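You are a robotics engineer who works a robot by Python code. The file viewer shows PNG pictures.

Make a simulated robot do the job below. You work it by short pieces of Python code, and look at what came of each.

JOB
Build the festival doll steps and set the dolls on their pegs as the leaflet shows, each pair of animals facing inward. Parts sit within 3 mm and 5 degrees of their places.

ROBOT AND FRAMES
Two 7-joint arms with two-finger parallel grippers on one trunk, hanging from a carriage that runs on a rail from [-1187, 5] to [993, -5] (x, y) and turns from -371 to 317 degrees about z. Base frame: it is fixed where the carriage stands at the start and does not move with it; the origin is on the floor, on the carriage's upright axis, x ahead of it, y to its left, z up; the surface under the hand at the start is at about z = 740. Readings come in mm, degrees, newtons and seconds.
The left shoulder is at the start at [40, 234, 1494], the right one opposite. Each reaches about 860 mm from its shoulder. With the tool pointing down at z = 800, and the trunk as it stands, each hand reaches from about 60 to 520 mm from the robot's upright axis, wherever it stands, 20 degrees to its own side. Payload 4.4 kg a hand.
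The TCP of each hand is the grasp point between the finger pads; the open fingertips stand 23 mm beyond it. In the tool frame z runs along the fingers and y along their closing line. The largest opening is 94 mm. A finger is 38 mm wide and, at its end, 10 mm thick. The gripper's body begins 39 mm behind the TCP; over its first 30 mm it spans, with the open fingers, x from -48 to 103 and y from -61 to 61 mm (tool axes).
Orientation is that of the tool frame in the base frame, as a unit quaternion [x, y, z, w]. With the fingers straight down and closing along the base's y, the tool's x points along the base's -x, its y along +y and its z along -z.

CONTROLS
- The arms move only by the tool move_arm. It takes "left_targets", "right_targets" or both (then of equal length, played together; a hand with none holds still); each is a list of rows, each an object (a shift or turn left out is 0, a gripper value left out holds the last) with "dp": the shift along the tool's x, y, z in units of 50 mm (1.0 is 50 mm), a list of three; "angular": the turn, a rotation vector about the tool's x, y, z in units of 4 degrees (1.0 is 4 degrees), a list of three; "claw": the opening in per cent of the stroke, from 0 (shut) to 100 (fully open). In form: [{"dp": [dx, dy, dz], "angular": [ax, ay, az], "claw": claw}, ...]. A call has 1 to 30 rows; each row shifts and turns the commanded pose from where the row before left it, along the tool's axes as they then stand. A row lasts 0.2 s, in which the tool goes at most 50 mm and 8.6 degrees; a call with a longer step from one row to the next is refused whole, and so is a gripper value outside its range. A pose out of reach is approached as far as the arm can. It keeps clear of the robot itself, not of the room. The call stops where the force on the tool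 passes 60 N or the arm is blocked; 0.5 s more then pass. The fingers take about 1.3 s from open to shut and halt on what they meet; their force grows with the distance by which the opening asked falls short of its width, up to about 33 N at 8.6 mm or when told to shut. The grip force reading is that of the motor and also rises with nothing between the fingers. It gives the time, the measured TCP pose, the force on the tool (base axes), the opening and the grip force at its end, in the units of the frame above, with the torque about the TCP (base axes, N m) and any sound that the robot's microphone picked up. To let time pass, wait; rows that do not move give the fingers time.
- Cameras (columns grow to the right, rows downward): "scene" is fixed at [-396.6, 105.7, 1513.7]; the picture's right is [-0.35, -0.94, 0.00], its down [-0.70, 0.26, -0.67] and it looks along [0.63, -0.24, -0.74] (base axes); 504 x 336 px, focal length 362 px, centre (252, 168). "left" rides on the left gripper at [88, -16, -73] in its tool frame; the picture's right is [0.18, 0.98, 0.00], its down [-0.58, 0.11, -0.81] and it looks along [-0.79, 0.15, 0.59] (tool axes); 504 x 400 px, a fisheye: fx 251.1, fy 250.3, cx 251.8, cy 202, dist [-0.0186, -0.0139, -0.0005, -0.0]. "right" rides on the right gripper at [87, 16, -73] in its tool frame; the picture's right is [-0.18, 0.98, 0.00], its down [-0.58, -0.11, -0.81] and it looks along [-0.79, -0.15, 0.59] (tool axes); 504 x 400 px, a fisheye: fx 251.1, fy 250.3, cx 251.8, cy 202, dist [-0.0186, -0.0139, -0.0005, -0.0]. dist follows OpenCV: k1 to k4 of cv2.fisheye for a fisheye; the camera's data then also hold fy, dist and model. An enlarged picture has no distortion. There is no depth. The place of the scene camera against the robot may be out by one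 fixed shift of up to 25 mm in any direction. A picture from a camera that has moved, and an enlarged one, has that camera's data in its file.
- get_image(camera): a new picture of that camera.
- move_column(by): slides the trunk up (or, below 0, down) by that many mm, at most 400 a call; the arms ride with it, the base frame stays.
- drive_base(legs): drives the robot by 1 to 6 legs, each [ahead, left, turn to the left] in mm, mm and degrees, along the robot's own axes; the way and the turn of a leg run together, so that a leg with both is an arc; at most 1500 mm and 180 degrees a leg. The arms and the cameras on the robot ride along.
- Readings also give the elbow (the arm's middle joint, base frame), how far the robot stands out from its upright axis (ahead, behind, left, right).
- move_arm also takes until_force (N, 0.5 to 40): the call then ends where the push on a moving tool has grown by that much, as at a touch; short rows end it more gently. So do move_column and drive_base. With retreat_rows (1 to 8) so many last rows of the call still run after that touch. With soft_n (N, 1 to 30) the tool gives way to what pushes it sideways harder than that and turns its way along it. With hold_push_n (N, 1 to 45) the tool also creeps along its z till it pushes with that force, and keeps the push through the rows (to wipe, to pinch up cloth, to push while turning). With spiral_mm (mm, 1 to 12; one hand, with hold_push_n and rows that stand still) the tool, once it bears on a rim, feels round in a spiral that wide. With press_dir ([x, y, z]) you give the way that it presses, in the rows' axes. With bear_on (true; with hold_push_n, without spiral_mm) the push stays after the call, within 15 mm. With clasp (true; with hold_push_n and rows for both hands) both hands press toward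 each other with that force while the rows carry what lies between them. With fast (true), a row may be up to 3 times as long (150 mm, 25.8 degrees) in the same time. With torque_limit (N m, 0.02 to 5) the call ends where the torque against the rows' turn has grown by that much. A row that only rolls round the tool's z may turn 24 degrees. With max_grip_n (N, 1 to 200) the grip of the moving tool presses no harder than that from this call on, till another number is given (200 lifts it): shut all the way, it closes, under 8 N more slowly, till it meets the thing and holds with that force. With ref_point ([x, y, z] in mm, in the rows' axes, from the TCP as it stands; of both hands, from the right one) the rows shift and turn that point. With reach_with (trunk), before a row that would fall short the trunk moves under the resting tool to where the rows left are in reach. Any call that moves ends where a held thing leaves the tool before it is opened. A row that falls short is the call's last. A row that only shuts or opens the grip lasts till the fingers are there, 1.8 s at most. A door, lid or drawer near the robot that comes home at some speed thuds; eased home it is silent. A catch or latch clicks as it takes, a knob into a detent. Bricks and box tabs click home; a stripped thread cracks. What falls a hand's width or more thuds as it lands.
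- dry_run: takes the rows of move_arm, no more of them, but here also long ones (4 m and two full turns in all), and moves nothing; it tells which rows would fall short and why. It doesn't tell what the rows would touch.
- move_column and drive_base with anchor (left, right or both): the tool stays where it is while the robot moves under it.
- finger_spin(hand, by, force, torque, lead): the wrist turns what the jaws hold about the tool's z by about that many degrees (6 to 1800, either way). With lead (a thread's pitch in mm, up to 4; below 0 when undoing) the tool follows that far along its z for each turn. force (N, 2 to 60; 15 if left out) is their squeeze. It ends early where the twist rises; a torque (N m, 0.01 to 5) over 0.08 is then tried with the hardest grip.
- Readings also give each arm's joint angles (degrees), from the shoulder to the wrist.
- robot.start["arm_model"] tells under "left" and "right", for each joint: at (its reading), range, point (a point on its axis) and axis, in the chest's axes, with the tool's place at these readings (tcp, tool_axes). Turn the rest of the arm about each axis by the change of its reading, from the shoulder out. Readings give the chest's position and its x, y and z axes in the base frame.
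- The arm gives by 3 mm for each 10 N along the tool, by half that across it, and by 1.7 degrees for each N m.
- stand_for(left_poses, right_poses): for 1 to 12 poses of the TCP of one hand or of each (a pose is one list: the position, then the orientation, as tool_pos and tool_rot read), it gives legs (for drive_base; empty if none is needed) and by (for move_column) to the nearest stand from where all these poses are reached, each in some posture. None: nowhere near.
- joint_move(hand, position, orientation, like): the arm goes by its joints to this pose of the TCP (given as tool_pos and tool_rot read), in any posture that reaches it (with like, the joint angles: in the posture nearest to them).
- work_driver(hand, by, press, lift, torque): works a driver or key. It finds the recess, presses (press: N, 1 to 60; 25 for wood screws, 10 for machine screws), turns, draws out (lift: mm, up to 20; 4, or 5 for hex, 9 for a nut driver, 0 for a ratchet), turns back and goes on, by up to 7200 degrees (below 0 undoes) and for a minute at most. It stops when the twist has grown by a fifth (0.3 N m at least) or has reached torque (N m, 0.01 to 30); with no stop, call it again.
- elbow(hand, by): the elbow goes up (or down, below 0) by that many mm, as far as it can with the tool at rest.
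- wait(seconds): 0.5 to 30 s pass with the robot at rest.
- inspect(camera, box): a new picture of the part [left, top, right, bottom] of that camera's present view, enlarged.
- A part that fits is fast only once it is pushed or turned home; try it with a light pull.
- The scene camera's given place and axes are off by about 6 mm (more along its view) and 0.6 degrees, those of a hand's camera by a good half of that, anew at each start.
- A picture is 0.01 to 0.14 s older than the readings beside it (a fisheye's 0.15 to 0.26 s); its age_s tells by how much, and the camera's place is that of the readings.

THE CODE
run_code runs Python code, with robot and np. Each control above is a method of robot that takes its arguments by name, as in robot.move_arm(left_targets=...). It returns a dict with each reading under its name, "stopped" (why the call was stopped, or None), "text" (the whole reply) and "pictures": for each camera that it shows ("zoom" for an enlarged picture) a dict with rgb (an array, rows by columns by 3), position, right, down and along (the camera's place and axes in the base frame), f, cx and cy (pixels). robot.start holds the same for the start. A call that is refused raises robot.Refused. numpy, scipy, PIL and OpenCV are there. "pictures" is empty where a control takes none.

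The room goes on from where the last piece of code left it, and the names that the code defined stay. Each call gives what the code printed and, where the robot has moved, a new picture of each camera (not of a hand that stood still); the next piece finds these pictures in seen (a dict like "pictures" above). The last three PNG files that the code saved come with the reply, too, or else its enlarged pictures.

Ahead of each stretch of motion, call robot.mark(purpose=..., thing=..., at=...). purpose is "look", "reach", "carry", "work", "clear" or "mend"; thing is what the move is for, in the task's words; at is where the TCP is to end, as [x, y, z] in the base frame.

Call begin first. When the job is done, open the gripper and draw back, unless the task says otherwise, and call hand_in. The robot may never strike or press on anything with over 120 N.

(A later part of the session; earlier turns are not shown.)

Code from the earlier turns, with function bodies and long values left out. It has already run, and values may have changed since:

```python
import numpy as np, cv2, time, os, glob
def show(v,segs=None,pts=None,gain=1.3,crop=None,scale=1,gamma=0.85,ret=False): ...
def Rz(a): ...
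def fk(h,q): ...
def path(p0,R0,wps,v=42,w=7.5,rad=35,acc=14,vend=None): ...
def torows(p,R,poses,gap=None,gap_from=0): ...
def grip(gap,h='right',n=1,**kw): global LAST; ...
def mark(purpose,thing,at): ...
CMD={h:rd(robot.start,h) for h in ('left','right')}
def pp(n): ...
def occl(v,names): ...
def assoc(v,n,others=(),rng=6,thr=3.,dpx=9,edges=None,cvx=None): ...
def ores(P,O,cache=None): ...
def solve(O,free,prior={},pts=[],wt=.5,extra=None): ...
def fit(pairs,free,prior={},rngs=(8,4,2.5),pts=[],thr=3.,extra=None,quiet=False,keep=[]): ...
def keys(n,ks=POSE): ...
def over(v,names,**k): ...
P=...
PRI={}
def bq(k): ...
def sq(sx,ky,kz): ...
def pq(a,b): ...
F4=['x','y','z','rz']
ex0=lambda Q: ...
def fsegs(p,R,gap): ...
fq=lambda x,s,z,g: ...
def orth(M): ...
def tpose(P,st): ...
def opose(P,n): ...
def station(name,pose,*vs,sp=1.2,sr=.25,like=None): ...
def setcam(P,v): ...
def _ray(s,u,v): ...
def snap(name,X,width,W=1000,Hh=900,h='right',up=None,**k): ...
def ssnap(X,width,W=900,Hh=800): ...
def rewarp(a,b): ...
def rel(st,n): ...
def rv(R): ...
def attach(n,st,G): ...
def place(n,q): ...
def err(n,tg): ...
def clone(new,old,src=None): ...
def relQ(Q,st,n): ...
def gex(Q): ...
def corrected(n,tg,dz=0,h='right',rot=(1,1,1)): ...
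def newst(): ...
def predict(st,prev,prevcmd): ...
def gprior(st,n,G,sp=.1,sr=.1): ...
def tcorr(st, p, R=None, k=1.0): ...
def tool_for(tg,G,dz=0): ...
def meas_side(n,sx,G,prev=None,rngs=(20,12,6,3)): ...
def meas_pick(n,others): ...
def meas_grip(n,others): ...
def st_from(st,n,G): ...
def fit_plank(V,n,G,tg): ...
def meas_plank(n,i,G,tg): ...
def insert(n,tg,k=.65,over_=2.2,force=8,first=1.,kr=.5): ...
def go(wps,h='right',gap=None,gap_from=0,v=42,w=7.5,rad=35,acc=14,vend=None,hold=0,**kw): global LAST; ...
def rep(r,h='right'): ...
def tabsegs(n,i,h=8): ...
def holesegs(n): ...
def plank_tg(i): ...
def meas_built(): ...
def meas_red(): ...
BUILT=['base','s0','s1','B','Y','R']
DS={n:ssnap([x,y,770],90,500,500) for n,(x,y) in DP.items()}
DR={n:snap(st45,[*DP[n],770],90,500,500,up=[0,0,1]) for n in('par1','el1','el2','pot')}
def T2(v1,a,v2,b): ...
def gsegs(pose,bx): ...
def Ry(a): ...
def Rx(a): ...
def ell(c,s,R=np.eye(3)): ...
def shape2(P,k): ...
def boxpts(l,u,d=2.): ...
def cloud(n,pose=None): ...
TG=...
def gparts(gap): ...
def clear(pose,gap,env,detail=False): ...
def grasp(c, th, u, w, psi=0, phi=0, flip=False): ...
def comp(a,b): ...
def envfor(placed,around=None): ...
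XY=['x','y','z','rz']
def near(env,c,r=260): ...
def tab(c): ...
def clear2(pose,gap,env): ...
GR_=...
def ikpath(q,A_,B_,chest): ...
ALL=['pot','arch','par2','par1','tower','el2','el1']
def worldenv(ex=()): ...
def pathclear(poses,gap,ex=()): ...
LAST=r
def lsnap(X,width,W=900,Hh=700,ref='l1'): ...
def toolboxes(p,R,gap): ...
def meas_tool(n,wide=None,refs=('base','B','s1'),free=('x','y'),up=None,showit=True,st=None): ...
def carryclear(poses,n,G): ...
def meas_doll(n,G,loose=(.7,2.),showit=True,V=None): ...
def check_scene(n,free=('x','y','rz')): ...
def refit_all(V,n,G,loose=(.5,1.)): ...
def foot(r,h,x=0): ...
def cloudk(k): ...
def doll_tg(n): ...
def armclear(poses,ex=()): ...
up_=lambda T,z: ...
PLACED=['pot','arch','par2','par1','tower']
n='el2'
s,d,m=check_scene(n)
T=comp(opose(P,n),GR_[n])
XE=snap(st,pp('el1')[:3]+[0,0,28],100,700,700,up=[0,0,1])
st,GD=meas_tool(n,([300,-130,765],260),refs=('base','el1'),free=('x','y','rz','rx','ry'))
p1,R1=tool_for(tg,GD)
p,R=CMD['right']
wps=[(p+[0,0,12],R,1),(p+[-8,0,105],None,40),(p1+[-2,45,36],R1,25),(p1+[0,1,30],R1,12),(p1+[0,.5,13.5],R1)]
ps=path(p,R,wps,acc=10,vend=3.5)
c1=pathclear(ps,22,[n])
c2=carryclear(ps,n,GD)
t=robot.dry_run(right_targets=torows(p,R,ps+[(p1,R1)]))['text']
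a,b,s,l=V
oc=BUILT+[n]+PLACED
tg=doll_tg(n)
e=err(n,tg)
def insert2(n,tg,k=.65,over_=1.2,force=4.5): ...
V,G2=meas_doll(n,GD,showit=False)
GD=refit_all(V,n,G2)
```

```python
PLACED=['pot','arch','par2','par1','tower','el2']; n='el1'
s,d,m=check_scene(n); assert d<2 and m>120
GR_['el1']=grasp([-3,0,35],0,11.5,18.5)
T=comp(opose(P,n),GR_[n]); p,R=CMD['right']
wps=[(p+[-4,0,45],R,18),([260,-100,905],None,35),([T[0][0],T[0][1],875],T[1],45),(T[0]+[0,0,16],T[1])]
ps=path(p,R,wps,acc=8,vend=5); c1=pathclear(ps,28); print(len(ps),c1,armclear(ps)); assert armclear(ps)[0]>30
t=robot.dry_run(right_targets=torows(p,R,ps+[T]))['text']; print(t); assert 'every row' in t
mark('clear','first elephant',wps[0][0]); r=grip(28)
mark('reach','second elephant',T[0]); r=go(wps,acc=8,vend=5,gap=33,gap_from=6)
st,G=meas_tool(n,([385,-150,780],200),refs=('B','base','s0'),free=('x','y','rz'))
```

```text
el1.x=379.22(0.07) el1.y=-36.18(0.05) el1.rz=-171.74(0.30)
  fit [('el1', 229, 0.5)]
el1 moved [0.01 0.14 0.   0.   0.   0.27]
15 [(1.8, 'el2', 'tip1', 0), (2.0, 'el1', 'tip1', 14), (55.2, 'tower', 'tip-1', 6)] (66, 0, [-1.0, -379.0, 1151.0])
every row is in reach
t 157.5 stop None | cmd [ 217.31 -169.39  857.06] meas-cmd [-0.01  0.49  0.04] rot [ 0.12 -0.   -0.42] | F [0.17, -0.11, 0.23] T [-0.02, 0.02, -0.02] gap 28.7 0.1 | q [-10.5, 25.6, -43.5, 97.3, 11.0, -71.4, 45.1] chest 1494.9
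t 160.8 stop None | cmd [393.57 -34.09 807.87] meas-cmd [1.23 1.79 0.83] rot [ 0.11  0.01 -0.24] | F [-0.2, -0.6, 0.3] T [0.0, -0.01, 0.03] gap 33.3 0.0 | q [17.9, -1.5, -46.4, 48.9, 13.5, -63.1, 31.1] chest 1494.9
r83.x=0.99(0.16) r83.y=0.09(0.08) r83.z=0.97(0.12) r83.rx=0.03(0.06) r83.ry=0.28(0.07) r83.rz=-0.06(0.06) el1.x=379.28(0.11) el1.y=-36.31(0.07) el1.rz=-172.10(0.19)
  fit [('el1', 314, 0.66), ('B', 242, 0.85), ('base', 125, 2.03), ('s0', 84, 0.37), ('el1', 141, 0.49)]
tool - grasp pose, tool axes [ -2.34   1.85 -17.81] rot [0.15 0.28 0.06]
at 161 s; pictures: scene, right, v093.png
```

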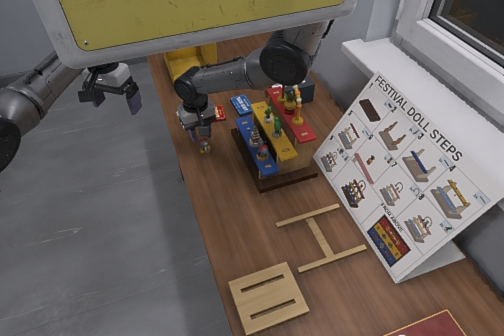

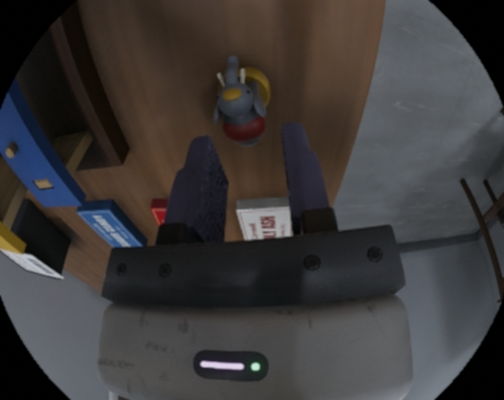

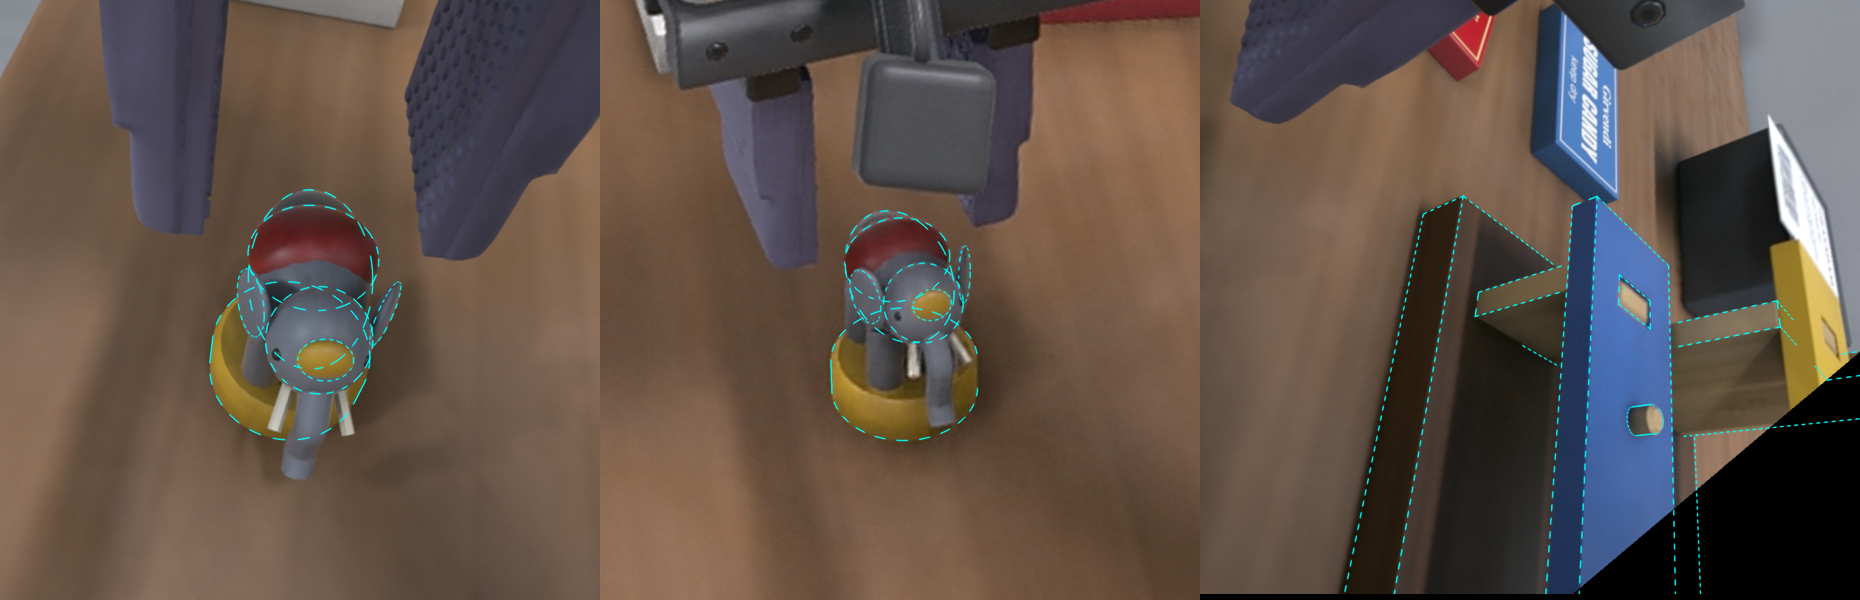

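```python
T=comp(opose(P,n),GR_[n]); q,_=tpose(P,st); d=T[0]-q; p,R=CMD['right']
r=go([(p+d*[.7,.65,1]+[0,0,1.3],R)],v=10,acc=5,vend=4)
r=grip(0,max_grip_n=25)
st,GD=meas_tool(n,([385,-150,780],200),refs=('B','base','s0'),free=('x','y','rz','rx','ry'),showit=False)
assert 18<LAST['right_finger_gap']<26 and abs(P[n+'.rx'])+abs(P[n+'.ry'])<3
tg=doll_tg(n); p1,R1=tool_for(tg,GD); p,R=CMD['right']
wps=[(p+[0,0,103],R,45),(p1+[2,45,36],R1,25),(p1+[0,1,30],R1,12),(p1+[0,.5,13.5],R1)]
ps=path(p,R,wps,acc=10,vend=3.5); c1=pathclear(ps,22,[n]); c2=carryclear(ps,n,GD); print(len(ps),c1,c2,armclear(ps+[(p1,R1)]),clear((p1,R1),27,worldenv([n]),True))
t=robot.dry_run(right_targets=torows(p,R,ps+[(p1,R1)]))['text']; print(t); assert 'every row' in t and c1[0][0]>4 and c2[0][0]>5 and armclear(ps+[(p1,R1)])[0]>20
mark('carry','second elephant',p1); r=go(wps,acc=10,vend=3.5)
V,G2=meas_doll(n,GD,showit=False); GD=refit_all(V,n,G2); print(LAST['right_elbow'])
```

```text
t 162.1 stop None | cmd [392.07 -35.46 791.36] meas-cmd [0.73 2.66 0.54] rot [ 0.23  0.02 -0.24] | F [0.2, -0.4, 0.6] T [-0.03, 0.01, 0.01] gap 33.3 0.0 | q [19.0, -3.2, -46.3, 42.4, 13.6, -58.6, 30.1] chest 1494.9
t 163.2 stop None | cmd [392.07 -35.46 791.36] meas-cmd [0.73 2.56 0.54] rot [ 0.24 -0.1  -0.24] | F [0.14, 0.02, 0.17] T [0.01, 0.02, 0.02] gap 20.1 22.2 | q [19.0, -3.2, -46.3, 42.4, 13.6, -58.6, 30.1] chest 1494.9
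r84.x=1.49(0.28) r84.y=-1.21(0.14) r84.z=-1.89(0.14) r84.rx=0.03(0.06) r84.ry=0.15(0.09) r84.rz=0.02(0.11) el1.x=379.69(0.24) el1.y=-36.01(0.16) el1.rz=-171.03(0.31) el1.rx=-0.09(0.19) el1.ry=-0.45(0.16)
  fit [('el1', 263, 0.79), ('B', 204, 0.3), ('base', 96, 0.44), ('s0', 74, 0.35), ('el1', 24, 2.32)]
tool - grasp pose, tool axes [-0.63 -0.55  1.96] rot [ 0.36  0.51 -0.93]
14 [(6.7, 'Y', 'tip-1', 13), (56.2, 'tower', 'tip-1', 7), (64.3, 'B', 'body', 0)] [(13.0, 'Y', 11), (13.5, 'B', 13), (19.2, 'tower', 13), (23.3, 's0', 13), (28.0, 'par2', 13)] (33, 14, [108.0, -331.0, 1138.0]) [(-0.4, 'Y', 'fin-1'), (3.3, 's0', 'tip-1'), (3.6, 'Y', 'tip-1'), (7.9, 's0', 'fin-1')]
every row is in reach
t 166.3 stop None | cmd [ 364.85 -169.48  868.63] meas-cmd [ 0.75 -0.52  2.07] rot [0.37 0.12 0.1 ] | F [-0.3, 0.6, -0.9] T [-0.01, -0.03, -0.01] gap 20.1 22.5 | q [6.4, 18.5, -38.2, 82.0, 20.0, -76.3, 34.4] chest 1495.2
r85.x=1.30(0.12) r85.y=0.25(0.07) r85.z=-0.97(0.07) r85.rx=-0.29(0.06) r85.ry=0.10(0.07) r85.rz=0.09(0.04) el1.x=351.90(0.10) el1.y=-169.13(0.06) el1.z=817.68(0.09) el1.rx=0.19(0.13) el1.ry=0.39(0.11) el1.rz=180.12(0.21) lr86.x=-0.24(0.60) lr86.y=0.36(0.24) lr86.z=0.30(0.54) lr86.rx=0.06(0.07) lr86.ry=0.04(0.05) lr86.rz=0.02(0.07)
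  fit [('el1', 292, 0.7), ('B', 103, 0.21), ('B', 165, 0.28), ('Y', 223, 0.3), ('R', 151, 1.35), ('el1', 87, 1.25), ('el1', 131, 0.58), ('B', 334, 0.72), ('Y', 205, 0.79), ('R', 30, 0.28)]
ERR [ 2.15  0.25 14.08  0.2   0.39  0.32] slip [-0.31 -0.    0.58] [-0.11  0.16 -0.14]
r85.x=1.13(0.15) r85.y=0.12(0.08) r85.z=-1.00(0.10) r85.rx=-0.25(0.07) r85.ry=0.09(0.08) r85.rz=0.09(0.06) el1.x=351.74(0.13) el1.y=-169.22(0.07) el1.z=817.63(0.09) el1.rx=0.25(0.13) el1.ry=0.38(0.11) el1.rz=180.15(0.21) lr86.x=-0.41(0.61) lr86.y=0.20(0.26) lr86.z=0.25(0.52) lr86.rx=0.06(0.07) lr86.ry=0.06(0.05) lr86.rz=0.03(0.08) B.x=291.42(0.12) B.y=-169.28(0.06) B.rz=-0.19(0.05) Y.x=291.38(0.15) Y.y=-220.02(0.05) Y.rz=-0.30(0.05) R.x=292.30(0.40) R.y=-269.89(0.16) R.rz=-0.20(0.14)
  fit [('el1', 272, 0.66), ('B', 102, 0.15), ('B', 164, 0.24), ('Y', 223, 0.32), ('R', 149, 0.89), ('el1', 81, 0.8), ('B', 140, 0.64), ('Y', 121, 0.38), ('el1', 126, 0.47), ('B', 333, 0.68), ('Y', 203, 0.76), ('R', 30, 0.46)]
ERR [ 2.32  0.25 14.04  0.25  0.38  0.34]
[103.6, -335.8, 1138.1]
at 166 s; pictures: scene, right, v094.png
```

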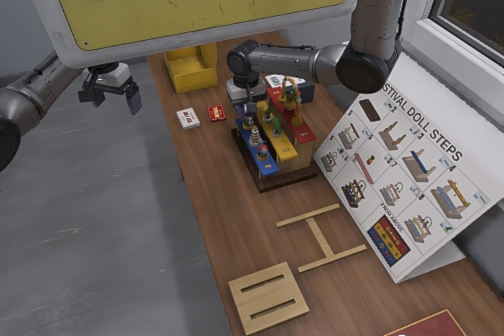

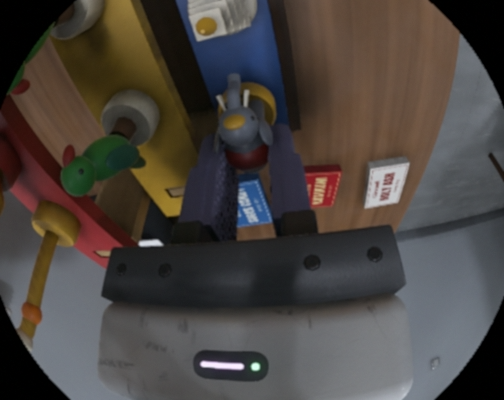

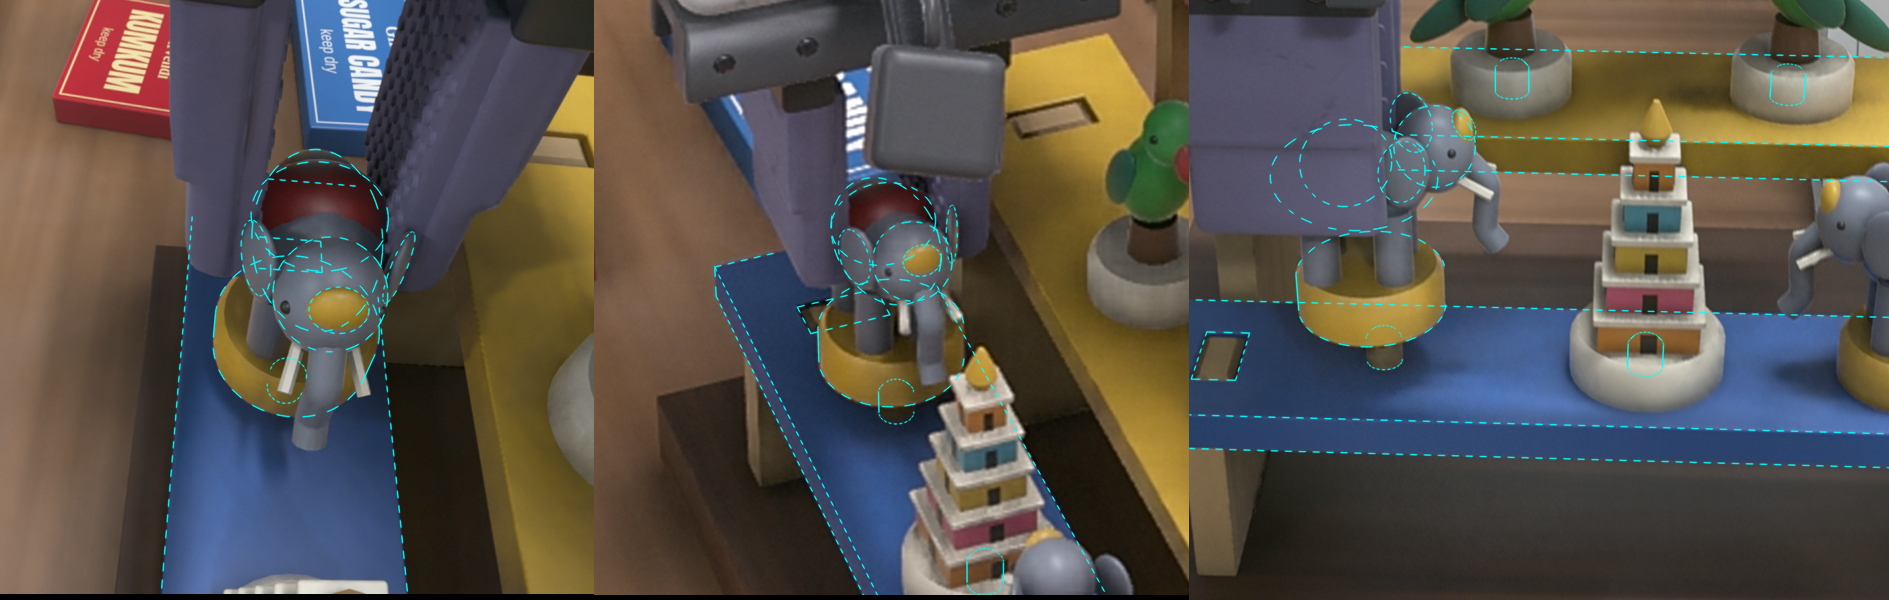

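```python
tg=doll_tg(n)
r=insert2(n,tg,k=.75)
V,G2=meas_doll(n,GD,showit=False); GD=refit_all(V,n,G2)
print(clear(tpose(P,V[0].st),27,worldenv([n]),True))
```

```text
t 167.9 stop stopped in row 5 (right hand): the force on the tool changed by as much as was asked; the commanded pose now lies on the row's line, as far along as the tool got | cmd [ 363.11 -169.73  856.99] meas-cmd [-0.01  0.23  0.01] rot [ 0.26  0.24 -0.24] | F [-0.6, 0.4, 0.4] T [-0.03, -0.01, 0.02] gap 20.1 23.0 | q [6.3, 17.7, -38.3, 79.3, 19.5, -74.1, 34.3] chest 1495.2
r87.x=1.21(0.12) r87.y=-0.32(0.06) r87.z=-1.68(0.07) r87.rx=-0.16(0.05) r87.ry=-0.05(0.06) r87.rz=0.19(0.04) el1.x=349.25(0.09) el1.y=-169.06(0.06) el1.z=803.57(0.09) el1.rx=0.07(0.13) el1.ry=0.19(0.10) el1.rz=179.89(0.20) lr88.x=-0.19(0.63) lr88.y=0.19(0.27) lr88.z=0.11(0.52) lr88.rx=0.04(0.07) lr88.ry=0.08(0.05) lr88.rz=-0.00(0.08)
  fit [('el1', 283, 0.52), ('B', 105, 0.19), ('B', 153, 0.2), ('Y', 199, 0.54), ('R', 118, 0.97), ('el1', 61, 1.77), ('el1', 125, 0.47), ('B', 332, 0.63), ('Y', 206, 0.87)]
ERR [-0.17  0.41 -0.03  0.07  0.19  0.08] slip [ 0.1  -0.01 -0.32] [ 0.16 -0.16 -0.21]
r87.x=1.40(0.17) r87.y=-0.26(0.08) r87.z=-1.60(0.09) r87.rx=-0.16(0.06) r87.ry=-0.03(0.06) r87.rz=0.16(0.06) el1.x=349.47(0.15) el1.y=-168.98(0.07) el1.z=803.60(0.09) el1.rx=0.11(0.14) el1.ry=0.22(0.10) el1.rz=179.89(0.21) lr88.x=-0.01(0.65) lr88.y=0.30(0.29) lr88.z=0.05(0.52) lr88.rx=0.02(0.07) lr88.ry=0.07(0.06) lr88.rz=-0.00(0.08) B.x=291.65(0.15) B.y=-169.19(0.06) B.rz=-0.23(0.05) Y.x=291.61(0.15) Y.y=-220.03(0.05) Y.rz=-0.31(0.06) R.x=292.28(0.43) R.y=-270.33(0.20) R.rz=-0.19(0.16)
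  fit [('el1', 266, 0.48), ('B', 104, 0.25), ('B', 151, 0.22), ('Y', 199, 0.41), ('R', 116, 0.54), ('el1', 60, 1.34), ('B', 127, 0.56), ('Y', 88, 0.3), ('el1', 124, 0.46), ('B', 326, 0.65), ('Y', 202, 0.9)]
ERR [-0.19  0.44  0.    0.11  0.22  0.12]
[(-0.2, 'Y', 'fin-1'), (3.4, 's0', 'tip-1'), (3.8, 'Y', 'tip-1'), (8.1, 's0', 'fin-1')]
at 168 s; pictures: scene, right, v095.png
```

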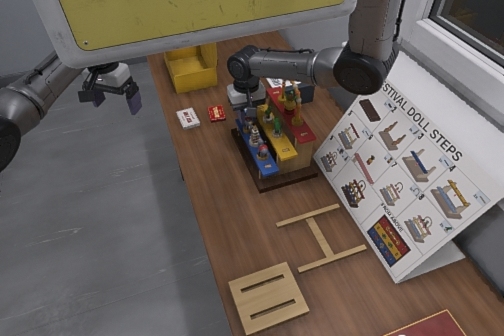

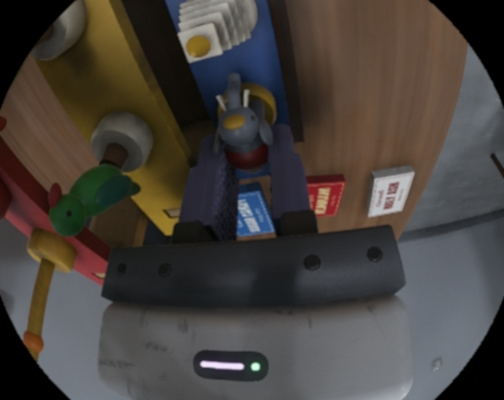

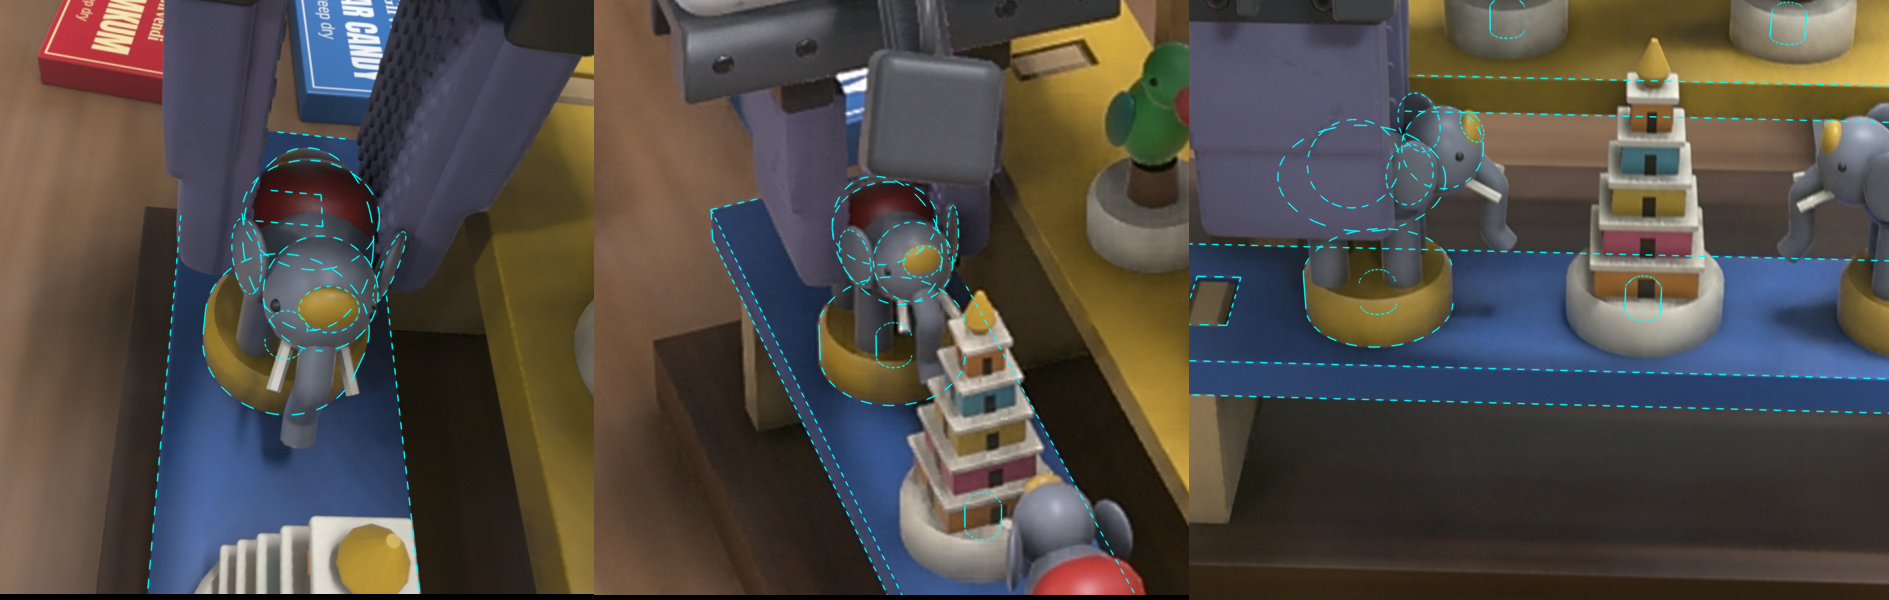

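```python
PLACED=list(ALL); p,R=CMD['right']
wps=[(p+[4,0,50],R,20),(p+[-15,40,140],R,40),([235,-125,1080],R)]
ps=path(p,R,wps,acc=7,vend=10); print(len(ps),pathclear(ps,26),[clear(T_,94,worldenv(),False) for T_ in ps[5:8]],armclear(ps))
mark('clear','second elephant',wps[-1][0]); r=grip(26)
r=go(wps,acc=7,vend=10,gap=94,gap_from=5)
st=newst(); a=snap(st,[292,-215,860],300,1200,1200,up=[1,0,0]); s=ssnap([290,-215,855],340,1200,1100); l=lsnap([300,-215,850],300,1200,1000)
oc=BUILT+ALL
fit([(a,['B','Y','R'],oc)],keys(st),PRI,rngs=(25,10,5),thr=4,quiet=True); fit([(l,['B','Y','R'],oc)],keys(l.st),PRI,rngs=(15,6,3),thr=4,quiet=True)
for m in ALL: P[m+'.rx']=P[m+'.ry']=0.
fr=keys(st)+keys(l.st)+keys('base',['x','y','rz'])+sum([keys(m,F4) for m in ['B','Y','R']+ALL],[])+sum([keys(m,['x','y','ry']) for m in('s0','s1')],[]); fr.remove('pot.rz')
O=fit([(a,oc),(s,oc),(l,oc)],fr,{k:v for k,v in PRI.items() if k[:-2] not in ALL},rngs=(7,4,2.5),thr=4,quiet=True)
print('base',pp('base'))
for m,sx in(('s0',1),('s1',-1)): print(m,err(m,place('base',[95*sx,0,0])))
nom=lambda i,x,dz=0:place('base',[x,(1-i)*50+2,45+42*i+dz])
for i,m in enumerate('BYR'): print(m,err(m,nom(i,0)))
for m in ALL:
    q,Q=nom('BYR'.index(TG[m][0]),TG[m][1],-1.1); print(m,'vs peg',err(m,doll_tg(m)),'vs base',err(m,(q,Q@Rz(TG[m][2]))))
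show(s,scale=.8); show(l,scale=.8); show(a,scale=.8)
```

```text
12 [(-0.3, 'el1', 'tip1', 0), (25.5, 'par2', 'tip-1', 3), (102.4, 'arch', 'body', 6)] [54.6, 74.8, 82.4] (36, 0, [104.0, -331.0, 1138.0])
t 168.7 stop None | cmd [ 363.11 -169.73  856.99] meas-cmd [-0.11  0.23  0.01] rot [ 0.26  0.24 -0.24] | F [-0.43, 0.25, 0.08] T [0.03, -0.01, 0.02] gap 26.2 0.0 | q [6.3, 17.7, -38.3, 79.3, 19.5, -74.1, 34.3] chest 1495.2
t 171.7 stop None | cmd [ 235. -125. 1080.] meas-cmd [0.3 0.1 1.1] rot [ 0.25  0.13 -0.24] | F [0.3, -0.6, 0.0] T [0.01, -0.02, -0.04] gap 94.1 0.0 | q [-5.1, 22.6, -40.8, 133.3, 15.5, -113.3, 52.0] chest 1495.3
base [ 291.5  -221.26  759.83   -0.      0.     -0.22]
s0 [ 0.06 -0.42  0.   -0.    0.16 -0.08]
s1 [ 0.07 -0.48  0.   -0.   -0.06  0.12]
B [-0.45  0.23  0.48  0.    0.    0.01]
Y [-0.4  -0.61  0.51  0.    0.   -0.05]
R [ 0.47 -0.53  0.64  0.    0.   -0.15]
pot vs peg [-0.36  1.11  0.29  0.    0.    0.11] vs base [ 0.11  0.58  0.93  0.    0.   -0.04]
arch vs peg [ 0.19 -0.13  0.01  0.    0.   -0.03] vs base [ 0.66 -0.66  0.64  0.    0.   -0.18]
par2 vs peg [ 0.49  0.33  0.09  0.    0.   -0.51] vs base [ 0.09 -0.3   0.6   0.    0.   -0.56]
par1 vs peg [-0.57  0.08  0.25  0.    0.    0.16] vs base [-0.97 -0.5   0.76  0.    0.    0.11]
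tower vs peg [-0.02  0.54 -0.32  0.    0.   -0.06] vs base [-0.48  0.77  0.17  0.    0.   -0.05]
el2 vs peg [-0.28  0.53  0.18  0.    0.    0.36] vs base [-0.73  0.75  0.66  0.    0.    0.38]
el1 vs peg [-0.08  0.46  0.01  0.    0.   -0.55] vs base [-0.53  0.7   0.49  0.    0.   -0.54]
at 172 s; pictures: scene, right, v096.png, v097.png, v098.png
```

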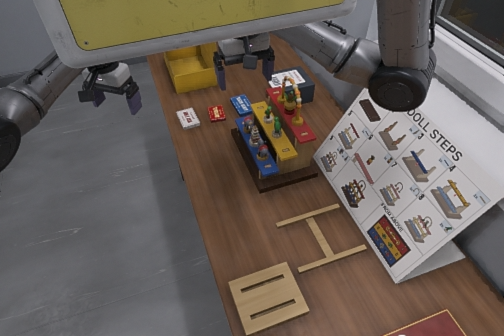

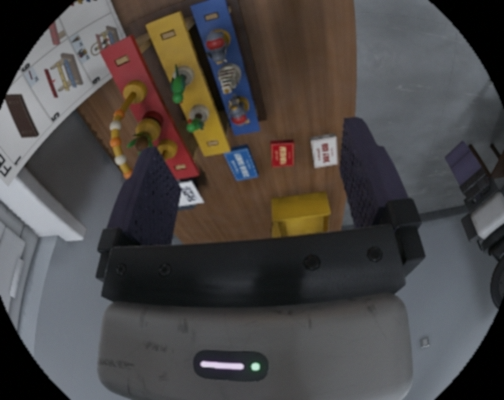

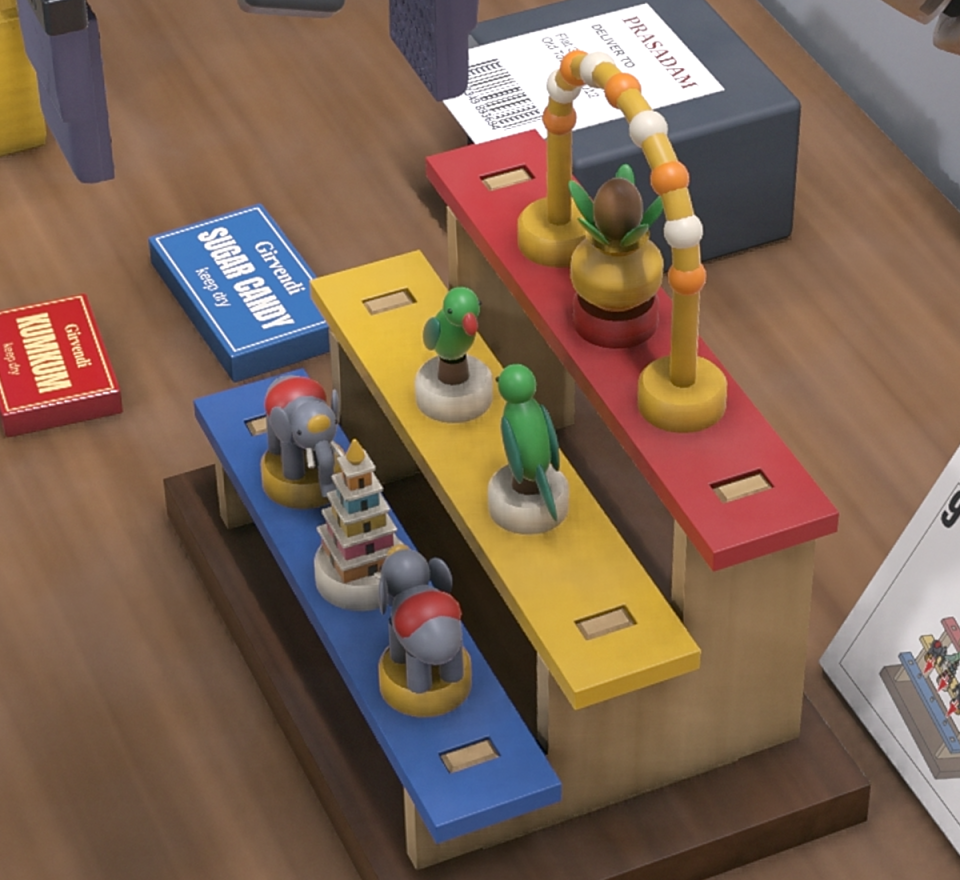

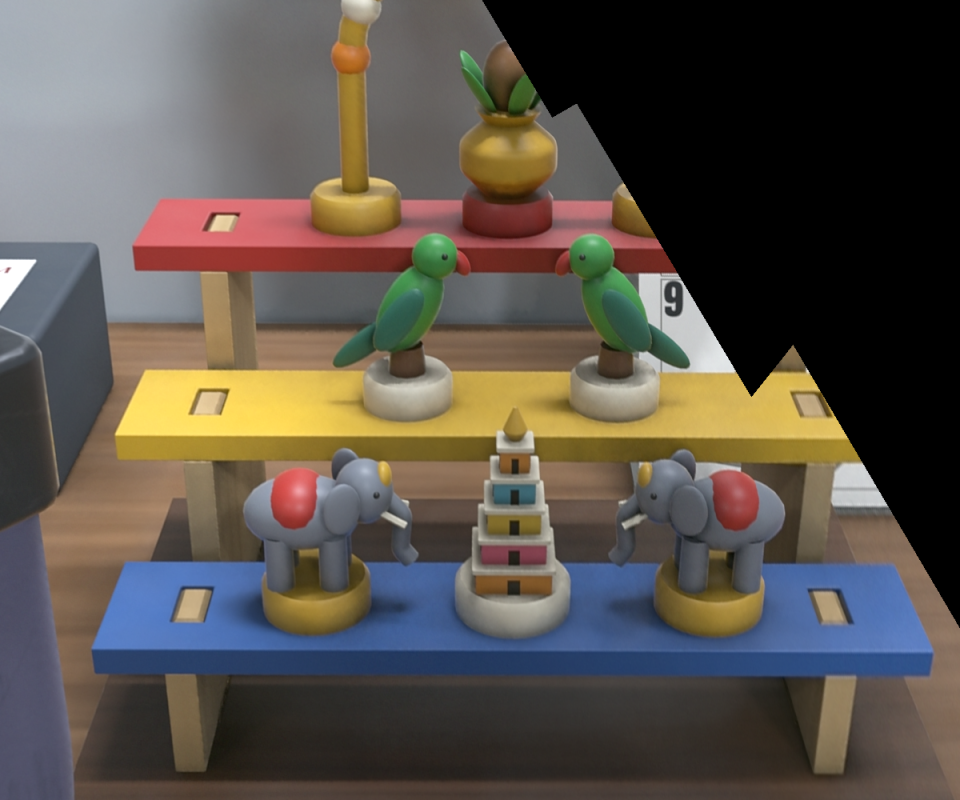

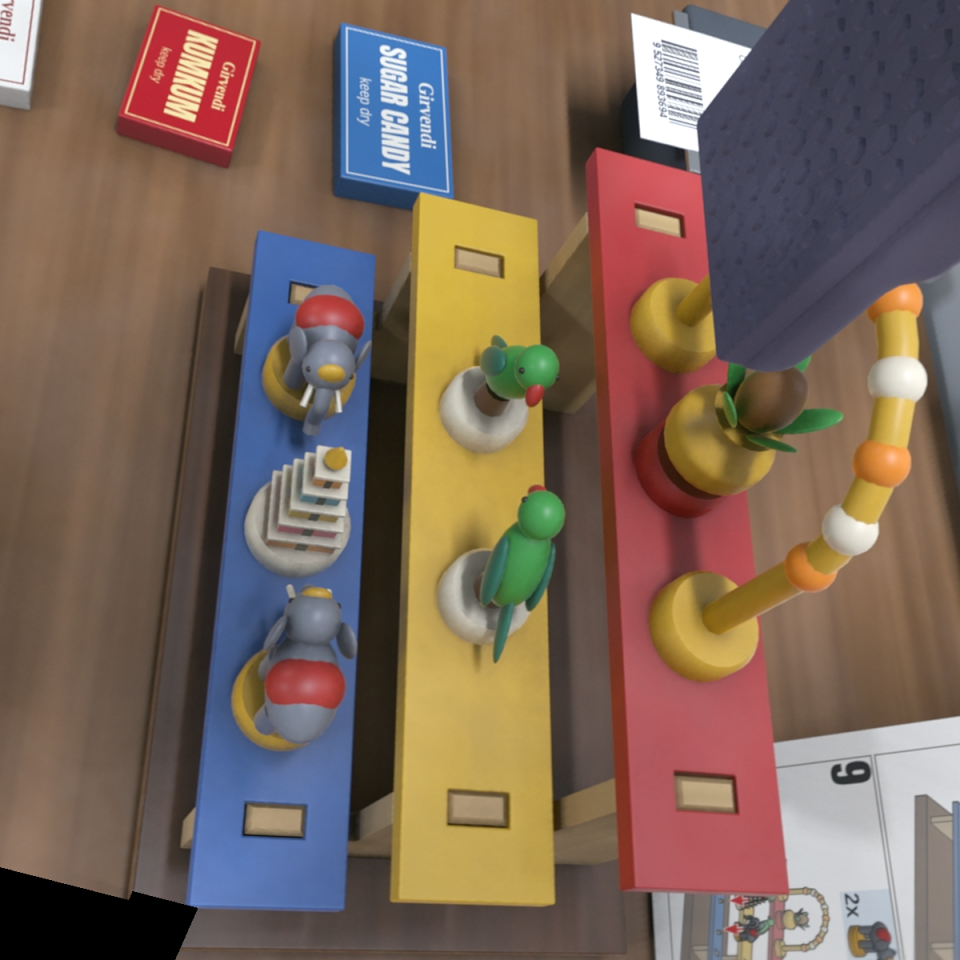

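Request:
hand_in()

```text
Handed in.
```

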